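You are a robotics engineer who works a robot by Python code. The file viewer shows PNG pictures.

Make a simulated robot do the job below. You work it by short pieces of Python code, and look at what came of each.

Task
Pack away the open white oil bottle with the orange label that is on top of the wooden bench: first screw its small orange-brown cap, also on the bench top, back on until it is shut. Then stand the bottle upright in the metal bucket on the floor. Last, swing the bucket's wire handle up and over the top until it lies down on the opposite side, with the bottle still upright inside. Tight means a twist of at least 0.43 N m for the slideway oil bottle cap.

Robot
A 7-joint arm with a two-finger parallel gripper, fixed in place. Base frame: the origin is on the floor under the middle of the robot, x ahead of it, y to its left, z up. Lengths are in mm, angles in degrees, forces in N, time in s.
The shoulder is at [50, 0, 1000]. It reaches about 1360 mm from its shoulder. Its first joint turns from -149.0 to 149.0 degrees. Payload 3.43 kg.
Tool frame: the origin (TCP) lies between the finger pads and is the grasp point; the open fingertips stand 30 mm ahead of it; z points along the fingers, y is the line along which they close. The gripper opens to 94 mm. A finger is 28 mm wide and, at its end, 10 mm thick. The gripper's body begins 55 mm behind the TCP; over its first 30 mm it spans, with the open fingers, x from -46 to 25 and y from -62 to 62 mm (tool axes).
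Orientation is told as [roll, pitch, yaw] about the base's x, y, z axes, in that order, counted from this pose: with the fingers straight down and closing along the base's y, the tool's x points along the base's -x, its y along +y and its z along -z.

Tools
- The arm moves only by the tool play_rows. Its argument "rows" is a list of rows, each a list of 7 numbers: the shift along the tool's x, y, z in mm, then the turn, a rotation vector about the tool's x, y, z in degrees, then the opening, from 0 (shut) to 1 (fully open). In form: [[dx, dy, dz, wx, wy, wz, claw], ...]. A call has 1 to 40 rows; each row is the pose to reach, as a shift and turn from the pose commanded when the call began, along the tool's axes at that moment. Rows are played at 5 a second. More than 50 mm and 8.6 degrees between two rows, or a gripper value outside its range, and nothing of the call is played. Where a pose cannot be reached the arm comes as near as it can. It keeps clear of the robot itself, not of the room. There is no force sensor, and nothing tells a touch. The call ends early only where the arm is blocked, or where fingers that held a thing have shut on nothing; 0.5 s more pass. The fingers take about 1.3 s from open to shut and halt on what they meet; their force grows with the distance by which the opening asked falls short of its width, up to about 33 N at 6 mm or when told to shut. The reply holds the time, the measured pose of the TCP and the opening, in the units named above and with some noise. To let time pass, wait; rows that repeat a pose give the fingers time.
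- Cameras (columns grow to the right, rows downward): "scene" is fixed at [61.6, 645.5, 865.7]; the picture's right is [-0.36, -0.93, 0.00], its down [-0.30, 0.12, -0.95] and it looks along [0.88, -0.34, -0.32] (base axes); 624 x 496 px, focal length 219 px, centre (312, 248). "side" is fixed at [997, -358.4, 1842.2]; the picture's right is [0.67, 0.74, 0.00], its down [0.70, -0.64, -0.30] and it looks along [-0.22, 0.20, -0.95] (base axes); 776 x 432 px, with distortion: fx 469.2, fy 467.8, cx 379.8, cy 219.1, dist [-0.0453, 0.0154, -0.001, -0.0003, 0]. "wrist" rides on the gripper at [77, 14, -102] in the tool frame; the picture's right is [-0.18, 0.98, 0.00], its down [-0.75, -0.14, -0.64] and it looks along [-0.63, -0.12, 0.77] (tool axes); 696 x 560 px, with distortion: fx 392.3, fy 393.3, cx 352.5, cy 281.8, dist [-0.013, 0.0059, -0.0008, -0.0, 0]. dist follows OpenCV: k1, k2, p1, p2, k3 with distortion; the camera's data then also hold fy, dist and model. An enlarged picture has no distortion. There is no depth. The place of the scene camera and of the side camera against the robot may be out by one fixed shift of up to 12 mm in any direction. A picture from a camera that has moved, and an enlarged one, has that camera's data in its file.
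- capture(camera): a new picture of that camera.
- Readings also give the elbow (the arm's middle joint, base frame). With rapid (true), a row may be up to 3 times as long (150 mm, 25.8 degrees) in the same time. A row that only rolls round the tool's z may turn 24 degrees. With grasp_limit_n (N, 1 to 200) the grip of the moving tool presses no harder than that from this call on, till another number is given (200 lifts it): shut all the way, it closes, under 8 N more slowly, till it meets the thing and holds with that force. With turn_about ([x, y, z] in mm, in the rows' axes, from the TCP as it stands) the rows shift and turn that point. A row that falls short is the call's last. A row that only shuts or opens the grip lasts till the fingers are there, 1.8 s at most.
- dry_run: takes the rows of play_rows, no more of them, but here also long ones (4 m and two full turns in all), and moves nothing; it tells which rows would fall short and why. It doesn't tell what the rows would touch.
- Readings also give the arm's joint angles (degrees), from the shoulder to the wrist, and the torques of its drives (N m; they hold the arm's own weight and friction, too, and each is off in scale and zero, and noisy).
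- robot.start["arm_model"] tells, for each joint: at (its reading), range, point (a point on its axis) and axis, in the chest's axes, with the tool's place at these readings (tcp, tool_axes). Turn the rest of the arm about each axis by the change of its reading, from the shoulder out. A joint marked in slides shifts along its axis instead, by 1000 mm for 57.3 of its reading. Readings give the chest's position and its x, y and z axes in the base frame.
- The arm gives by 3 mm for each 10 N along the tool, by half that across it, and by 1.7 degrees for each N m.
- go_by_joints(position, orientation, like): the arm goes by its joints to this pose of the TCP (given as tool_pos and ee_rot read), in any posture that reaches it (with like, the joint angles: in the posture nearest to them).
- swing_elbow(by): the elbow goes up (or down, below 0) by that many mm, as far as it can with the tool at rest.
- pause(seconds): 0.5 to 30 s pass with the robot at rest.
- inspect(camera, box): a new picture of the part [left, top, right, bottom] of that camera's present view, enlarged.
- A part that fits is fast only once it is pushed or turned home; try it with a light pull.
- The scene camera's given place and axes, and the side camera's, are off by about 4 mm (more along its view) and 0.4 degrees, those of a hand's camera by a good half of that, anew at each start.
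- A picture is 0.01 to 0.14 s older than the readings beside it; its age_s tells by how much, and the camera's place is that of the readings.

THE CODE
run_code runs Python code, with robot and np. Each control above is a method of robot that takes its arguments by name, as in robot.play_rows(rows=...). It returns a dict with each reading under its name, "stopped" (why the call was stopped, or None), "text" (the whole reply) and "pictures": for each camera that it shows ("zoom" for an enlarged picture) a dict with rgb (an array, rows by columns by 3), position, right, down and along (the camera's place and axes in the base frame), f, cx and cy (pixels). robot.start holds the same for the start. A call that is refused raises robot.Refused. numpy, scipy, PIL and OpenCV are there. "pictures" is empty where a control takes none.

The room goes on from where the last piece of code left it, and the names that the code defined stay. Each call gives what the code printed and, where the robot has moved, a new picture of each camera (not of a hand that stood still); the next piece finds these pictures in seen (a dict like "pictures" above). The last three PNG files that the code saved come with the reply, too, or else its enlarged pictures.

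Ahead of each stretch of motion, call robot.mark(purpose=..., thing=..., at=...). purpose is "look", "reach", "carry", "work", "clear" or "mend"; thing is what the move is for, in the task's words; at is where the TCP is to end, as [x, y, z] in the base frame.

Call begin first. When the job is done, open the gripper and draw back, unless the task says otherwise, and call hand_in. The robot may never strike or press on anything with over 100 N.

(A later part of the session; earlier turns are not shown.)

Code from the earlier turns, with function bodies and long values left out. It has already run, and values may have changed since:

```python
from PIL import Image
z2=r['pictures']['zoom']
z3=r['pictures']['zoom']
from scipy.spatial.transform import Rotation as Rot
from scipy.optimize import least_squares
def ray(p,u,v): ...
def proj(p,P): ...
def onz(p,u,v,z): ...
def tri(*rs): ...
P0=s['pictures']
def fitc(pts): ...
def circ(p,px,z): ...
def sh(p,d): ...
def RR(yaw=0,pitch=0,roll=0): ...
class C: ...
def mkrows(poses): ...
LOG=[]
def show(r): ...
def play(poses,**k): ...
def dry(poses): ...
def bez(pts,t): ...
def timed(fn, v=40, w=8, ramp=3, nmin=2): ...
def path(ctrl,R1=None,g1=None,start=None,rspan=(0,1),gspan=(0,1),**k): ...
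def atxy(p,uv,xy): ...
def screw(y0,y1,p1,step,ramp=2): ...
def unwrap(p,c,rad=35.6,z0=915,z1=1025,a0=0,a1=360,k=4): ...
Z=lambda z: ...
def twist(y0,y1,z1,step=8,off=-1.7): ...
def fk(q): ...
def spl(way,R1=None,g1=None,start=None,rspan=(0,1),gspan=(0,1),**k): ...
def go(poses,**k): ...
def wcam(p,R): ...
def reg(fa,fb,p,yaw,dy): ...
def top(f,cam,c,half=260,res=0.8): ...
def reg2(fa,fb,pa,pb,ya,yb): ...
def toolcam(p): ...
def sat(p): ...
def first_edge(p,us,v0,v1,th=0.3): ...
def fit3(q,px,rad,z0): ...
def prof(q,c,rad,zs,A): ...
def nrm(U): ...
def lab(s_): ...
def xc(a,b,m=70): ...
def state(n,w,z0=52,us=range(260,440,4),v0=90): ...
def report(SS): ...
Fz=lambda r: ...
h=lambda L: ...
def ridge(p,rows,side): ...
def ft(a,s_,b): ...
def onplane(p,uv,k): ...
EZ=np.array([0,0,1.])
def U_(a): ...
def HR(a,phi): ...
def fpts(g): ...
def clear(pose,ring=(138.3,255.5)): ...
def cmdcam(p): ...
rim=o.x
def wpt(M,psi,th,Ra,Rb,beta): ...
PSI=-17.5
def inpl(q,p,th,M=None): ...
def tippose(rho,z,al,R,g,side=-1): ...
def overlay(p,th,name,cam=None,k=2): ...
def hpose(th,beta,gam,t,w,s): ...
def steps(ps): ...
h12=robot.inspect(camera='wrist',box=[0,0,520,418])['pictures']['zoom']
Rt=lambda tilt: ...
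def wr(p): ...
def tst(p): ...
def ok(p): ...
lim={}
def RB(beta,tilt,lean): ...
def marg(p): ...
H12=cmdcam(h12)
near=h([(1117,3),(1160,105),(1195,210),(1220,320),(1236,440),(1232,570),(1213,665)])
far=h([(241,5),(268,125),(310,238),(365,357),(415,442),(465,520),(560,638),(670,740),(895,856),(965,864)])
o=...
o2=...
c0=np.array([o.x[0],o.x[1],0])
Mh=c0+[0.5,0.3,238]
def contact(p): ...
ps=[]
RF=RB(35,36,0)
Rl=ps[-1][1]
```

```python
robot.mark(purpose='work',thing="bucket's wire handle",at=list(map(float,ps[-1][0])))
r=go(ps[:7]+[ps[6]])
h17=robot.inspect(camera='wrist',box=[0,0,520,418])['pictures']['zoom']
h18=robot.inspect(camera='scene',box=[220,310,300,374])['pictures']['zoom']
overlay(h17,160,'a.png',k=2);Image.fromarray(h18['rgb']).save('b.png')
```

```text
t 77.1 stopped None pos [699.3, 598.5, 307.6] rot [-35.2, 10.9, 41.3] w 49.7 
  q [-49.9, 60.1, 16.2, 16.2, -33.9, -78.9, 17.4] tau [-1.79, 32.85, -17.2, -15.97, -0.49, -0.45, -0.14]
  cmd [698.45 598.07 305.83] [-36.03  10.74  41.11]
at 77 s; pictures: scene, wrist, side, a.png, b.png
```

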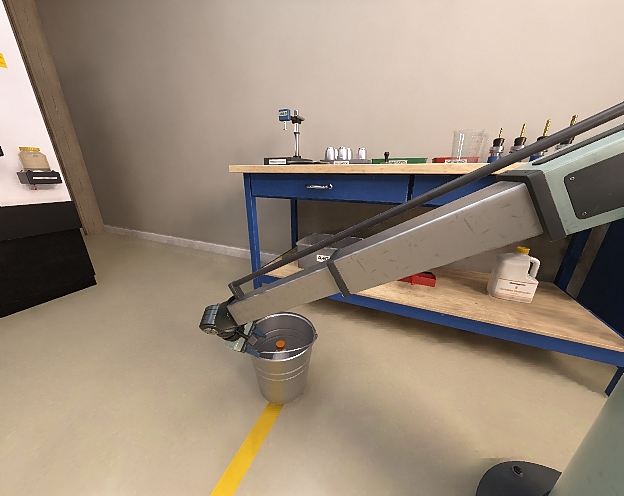

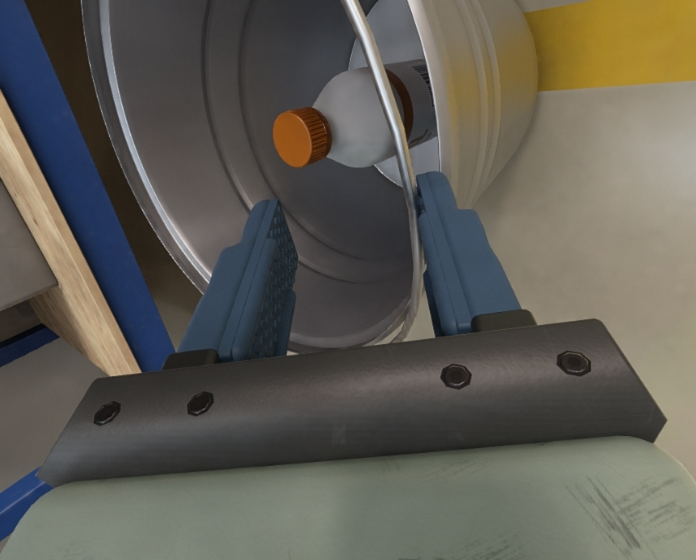

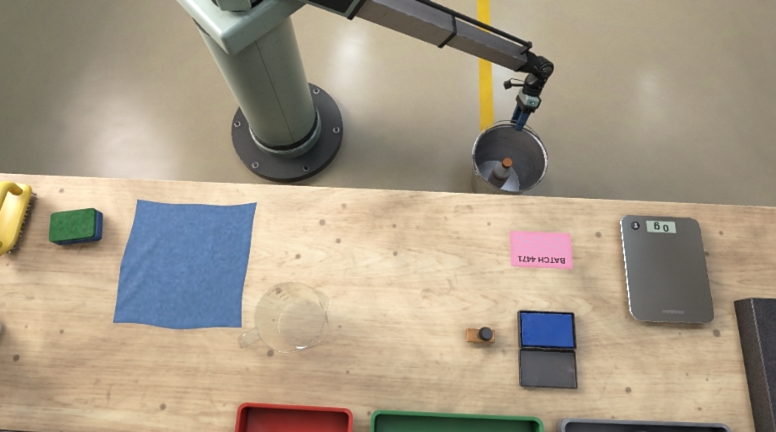

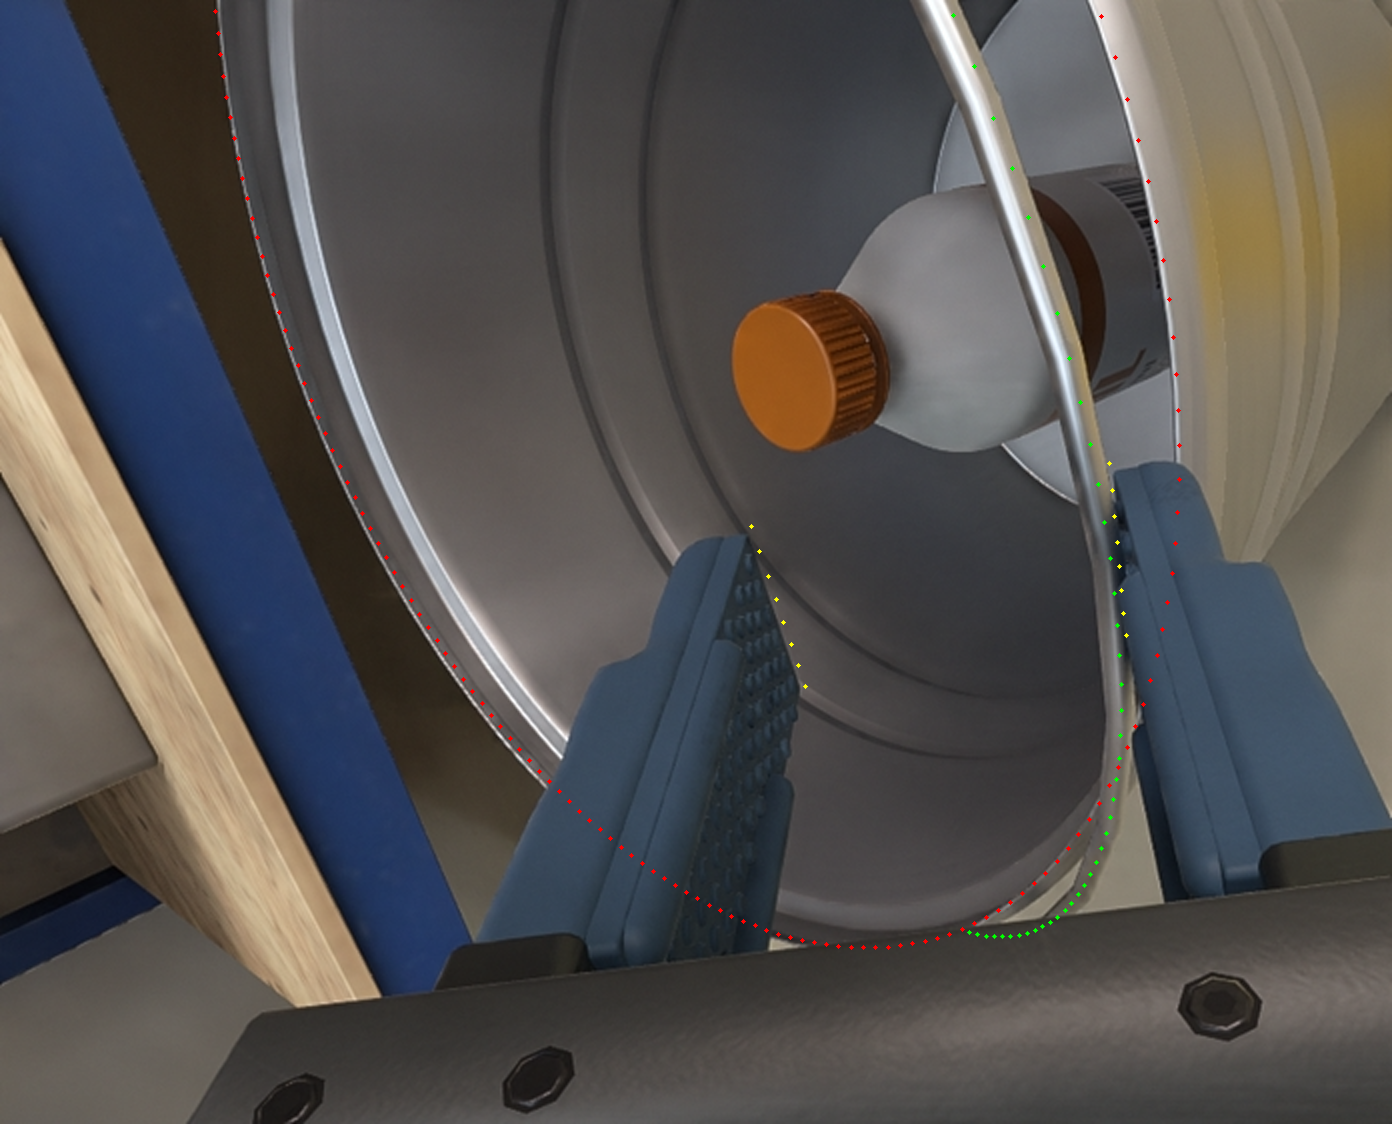

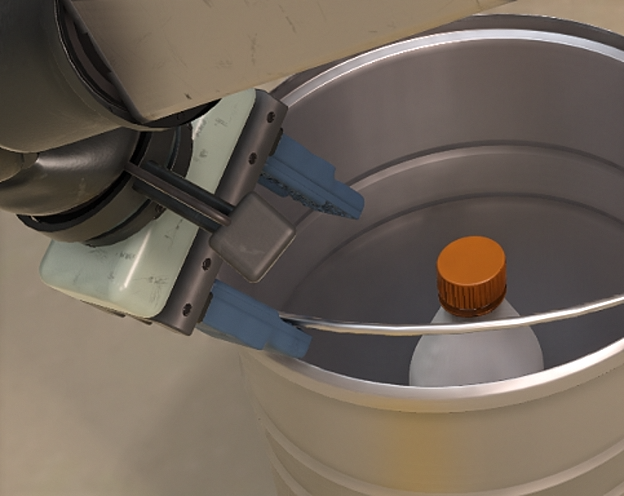

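```python
r=go(ps[7:]+[ps[-1]])
h19=robot.inspect(camera='wrist',box=[130,0,600,378])['pictures']['zoom']
h20=robot.inspect(camera='scene',box=[215,300,335,396])['pictures']['zoom']
overlay(h19,183.5,'a.png',k=2);Image.fromarray(h20['rgb']).resize((1248,992)).save('b.png')
```

```text
t 79.2 stopped None pos [690.1, 603.0, 257.2] rot [-35.2, 0.3, 37.6] w 49.6 
  q [-50.7, 57.2, 16.3, 16.3, -36.5, -70.7, 29.6] tau [-2.65, 31.68, -18.96, -17.04, -0.38, -0.45, -0.04]
  cmd [688.91 601.96 252.97] [-36.    0.   37.5]
at 79 s; pictures: scene, wrist, side, a.png, b.png
```

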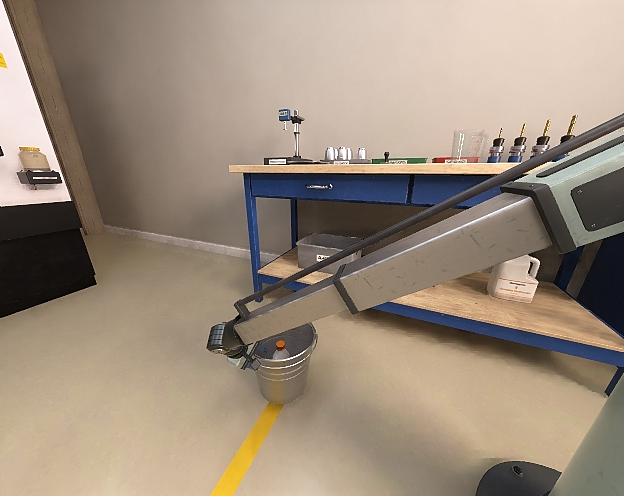

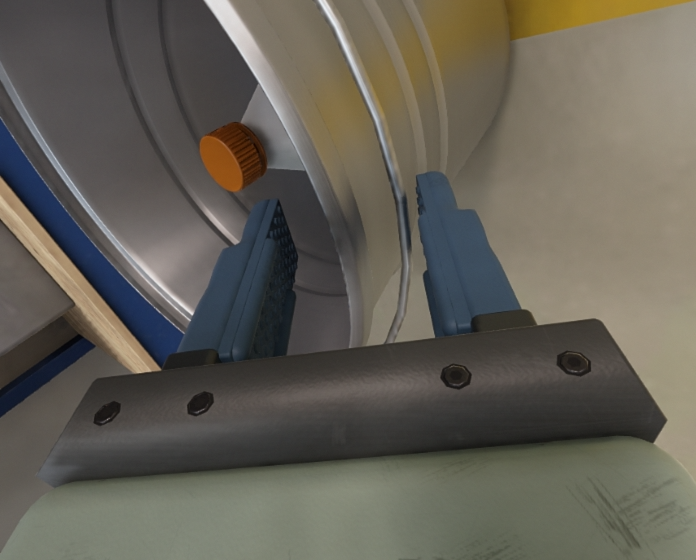

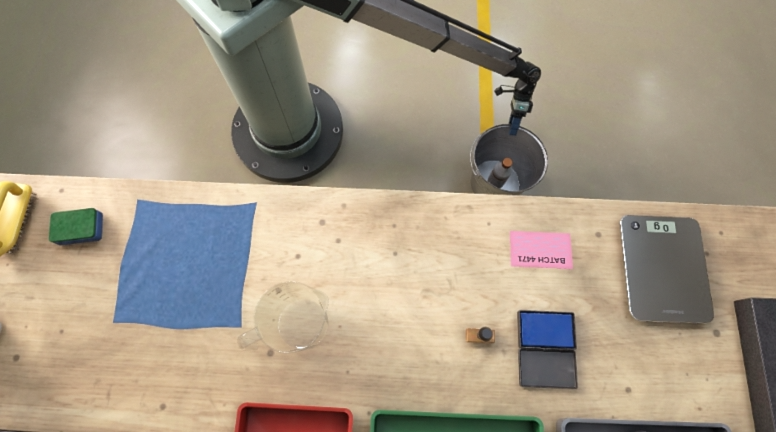

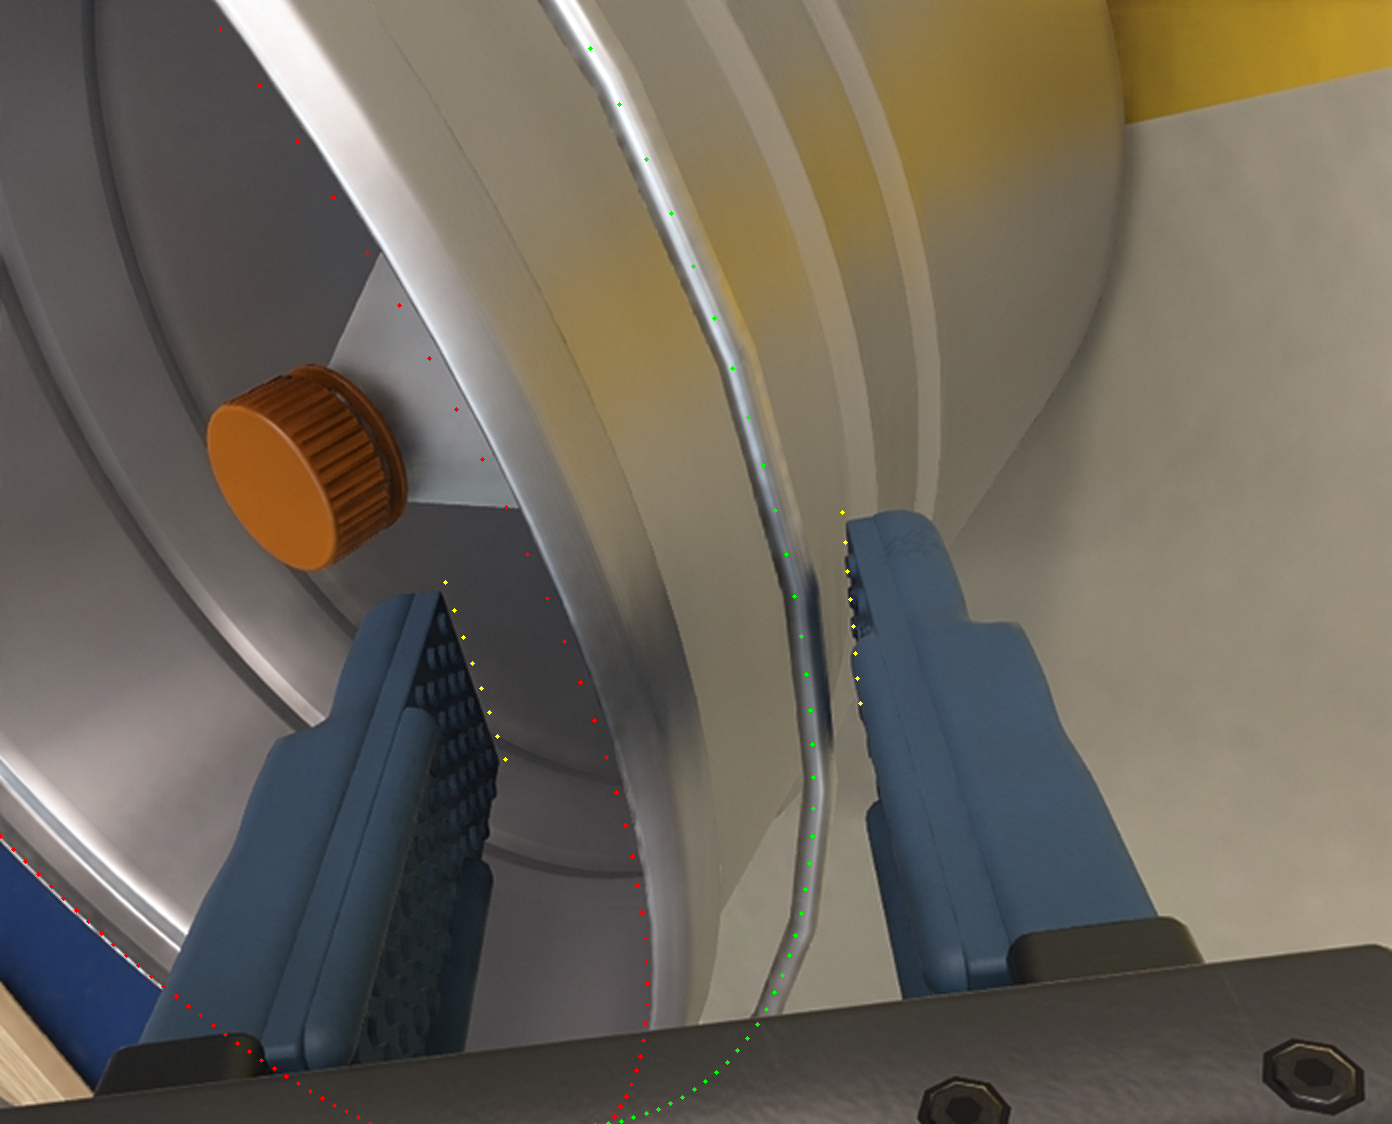

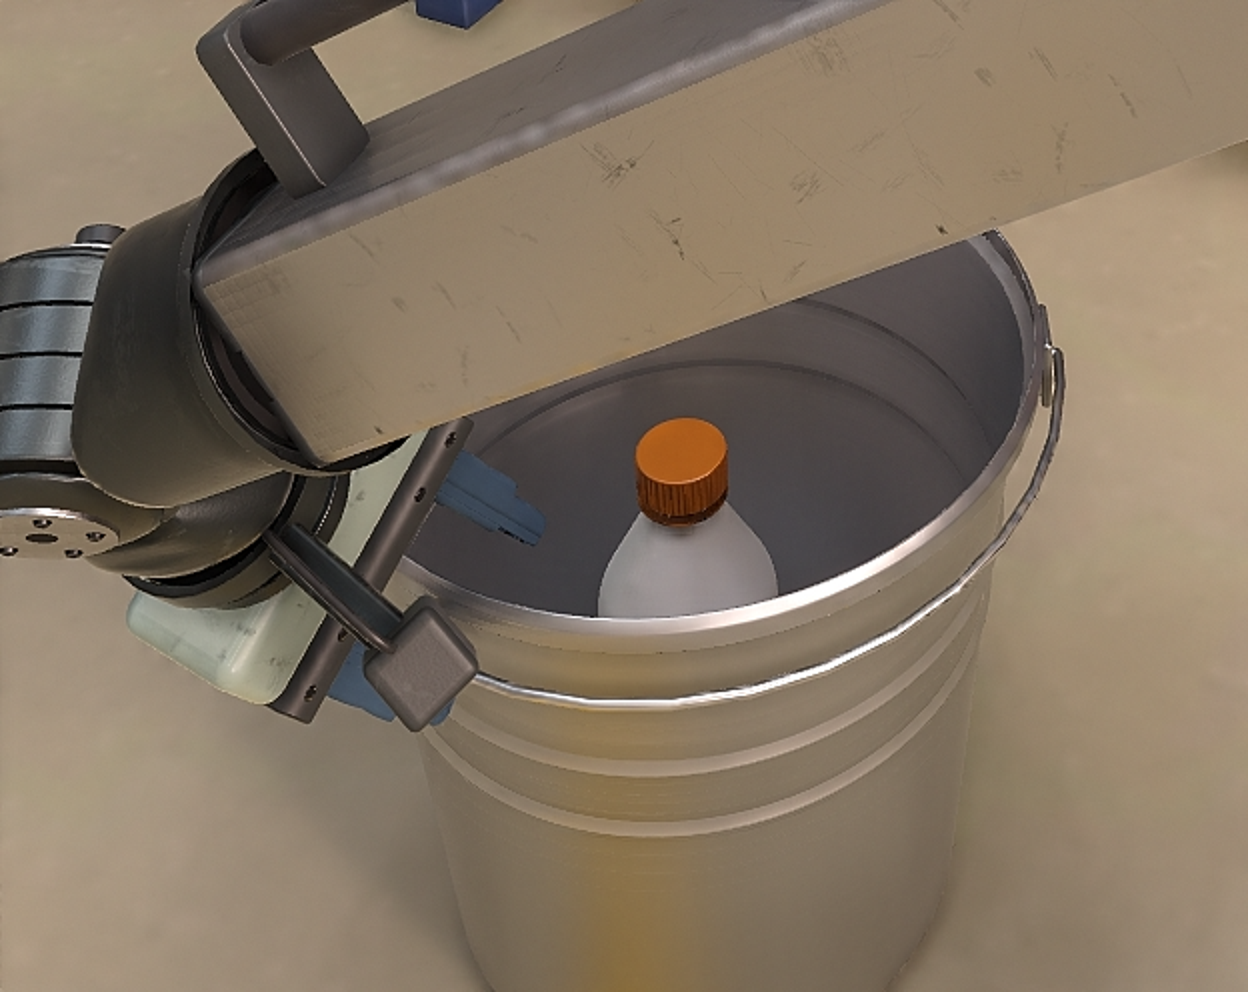

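```python
zt_=C.R[:,2];end=C.p-110*zt_+[0,0,170]
robot.mark(purpose='clear',thing="bucket's wire handle",at=list(map(float,end)))
ps=spl([C.p-30*zt_,C.p-65*zt_,C.p-100*zt_+[0,0,40],end],None,1.0,gspan=(0.1,0.9),v=38,ramp=3)
print([round(clear(p)) for p in ps])
r=go(ps)
e1=robot.inspect(camera='scene',box=[225,300,345,415])['pictures']['zoom']
e2=robot.inspect(camera='side',box=[455,110,565,205])['pictures']['zoom']
e3=robot.capture(camera='side')['pictures']['side']
Image.fromarray(np.hstack([z2['rgb'],e1['rgb']])).save('a.png');Image.fromarray(np.hstack([z3['rgb'],e2['rgb']])).save('b.png')
Image.fromarray(np.vstack([P0['side']['rgb'],e3['rgb']])).save('c.png')
```

```text
[22, 22, 31, 62, 89, 117, 146, 175, 197, 212, 220]
t 81.8 stopped None pos [651.3, 653.1, 516.7] rot [-35.2, 0.6, 37.7] w 94.1 
  q [-54.5, 70.8, 13.5, 13.5, -33.5, -84.0, 24.2] tau [-2.56, 32.29, -10.14, -10.55, -0.49, -0.53, -0.09]
  cmd [649.55 653.26 511.96] [-36.    0.   37.5]
at 82 s; pictures: scene, wrist, side, a.png, b.png, c.png
```

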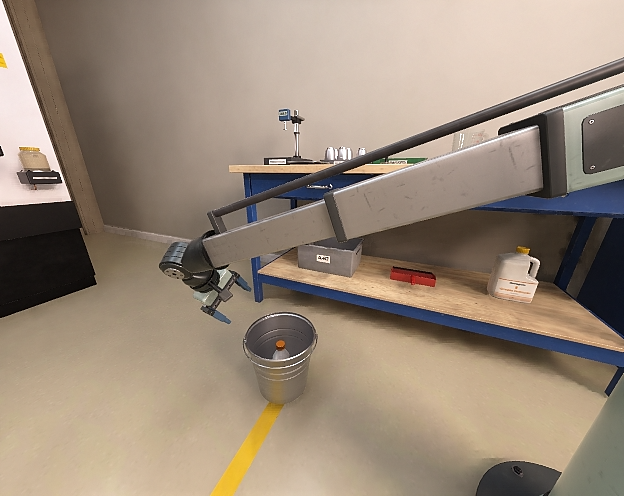

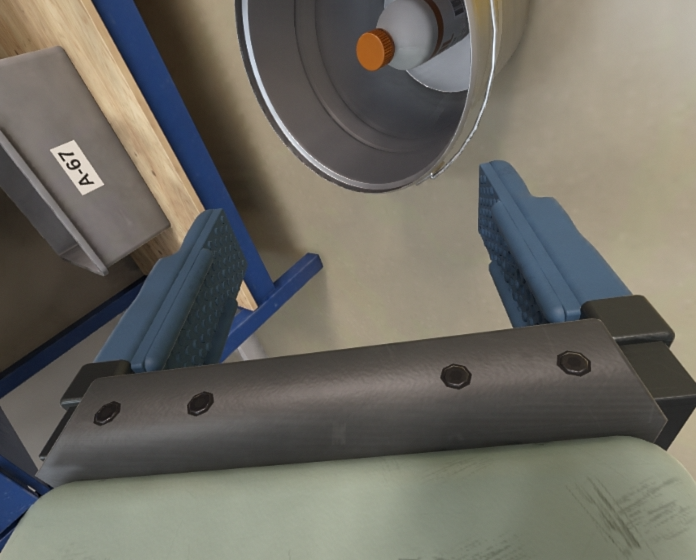

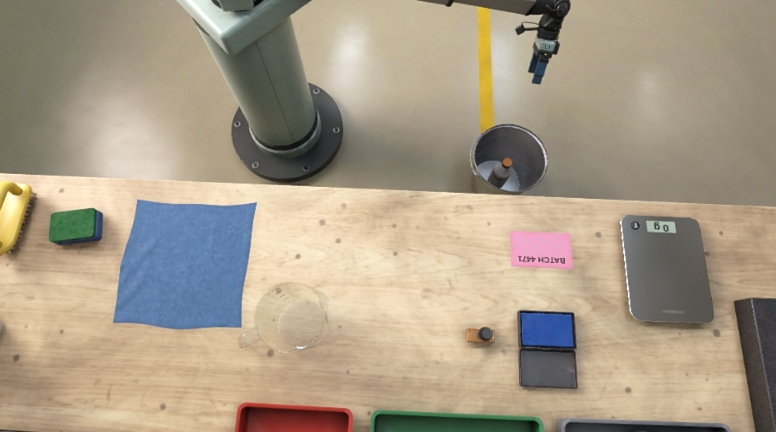

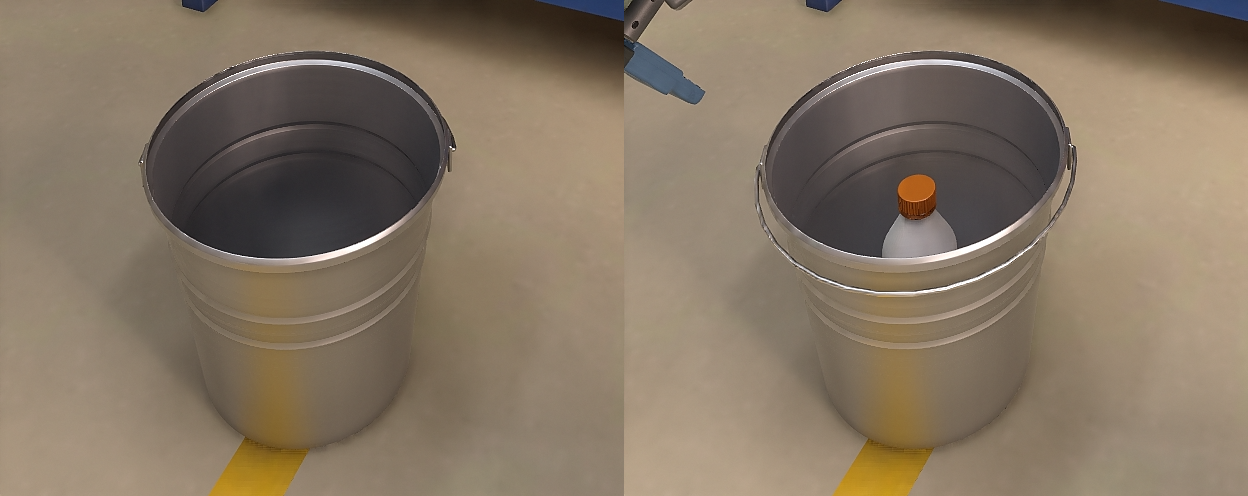

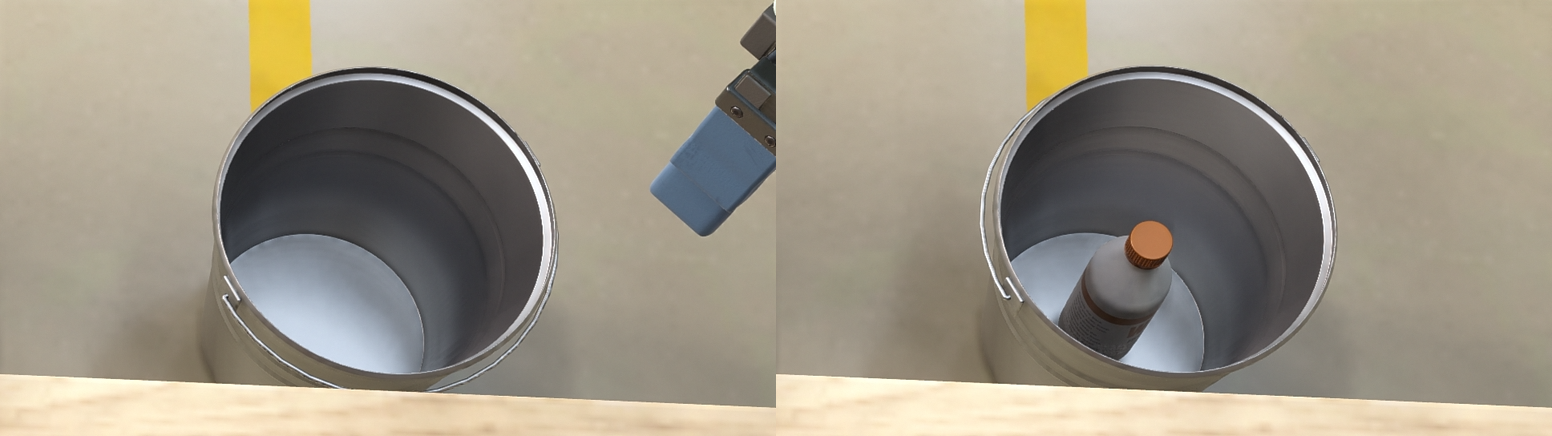

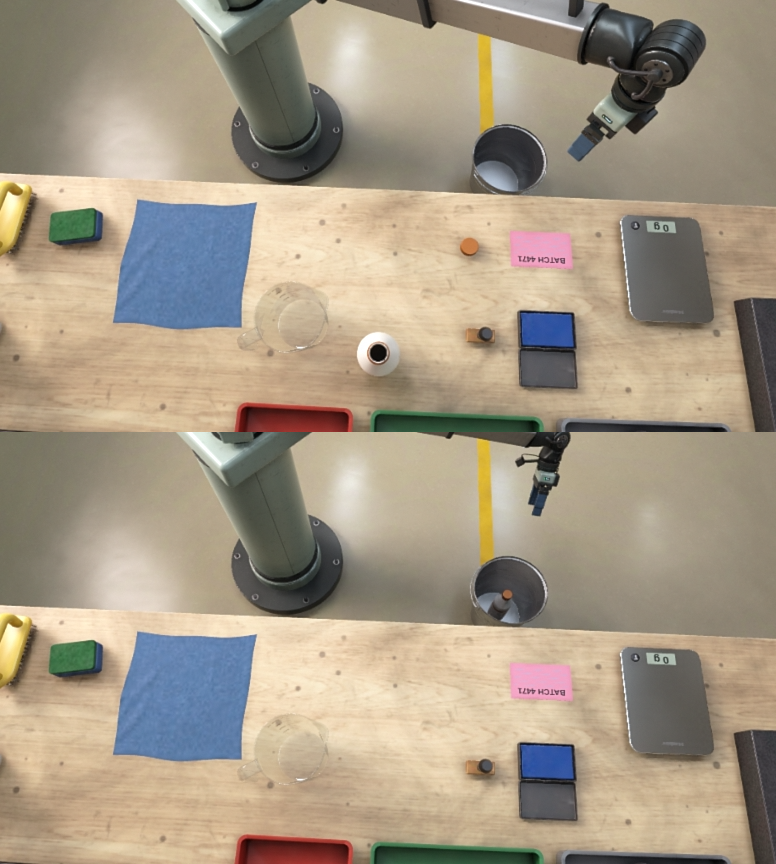

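Request:
hand_in()

```text
Handed in.
```

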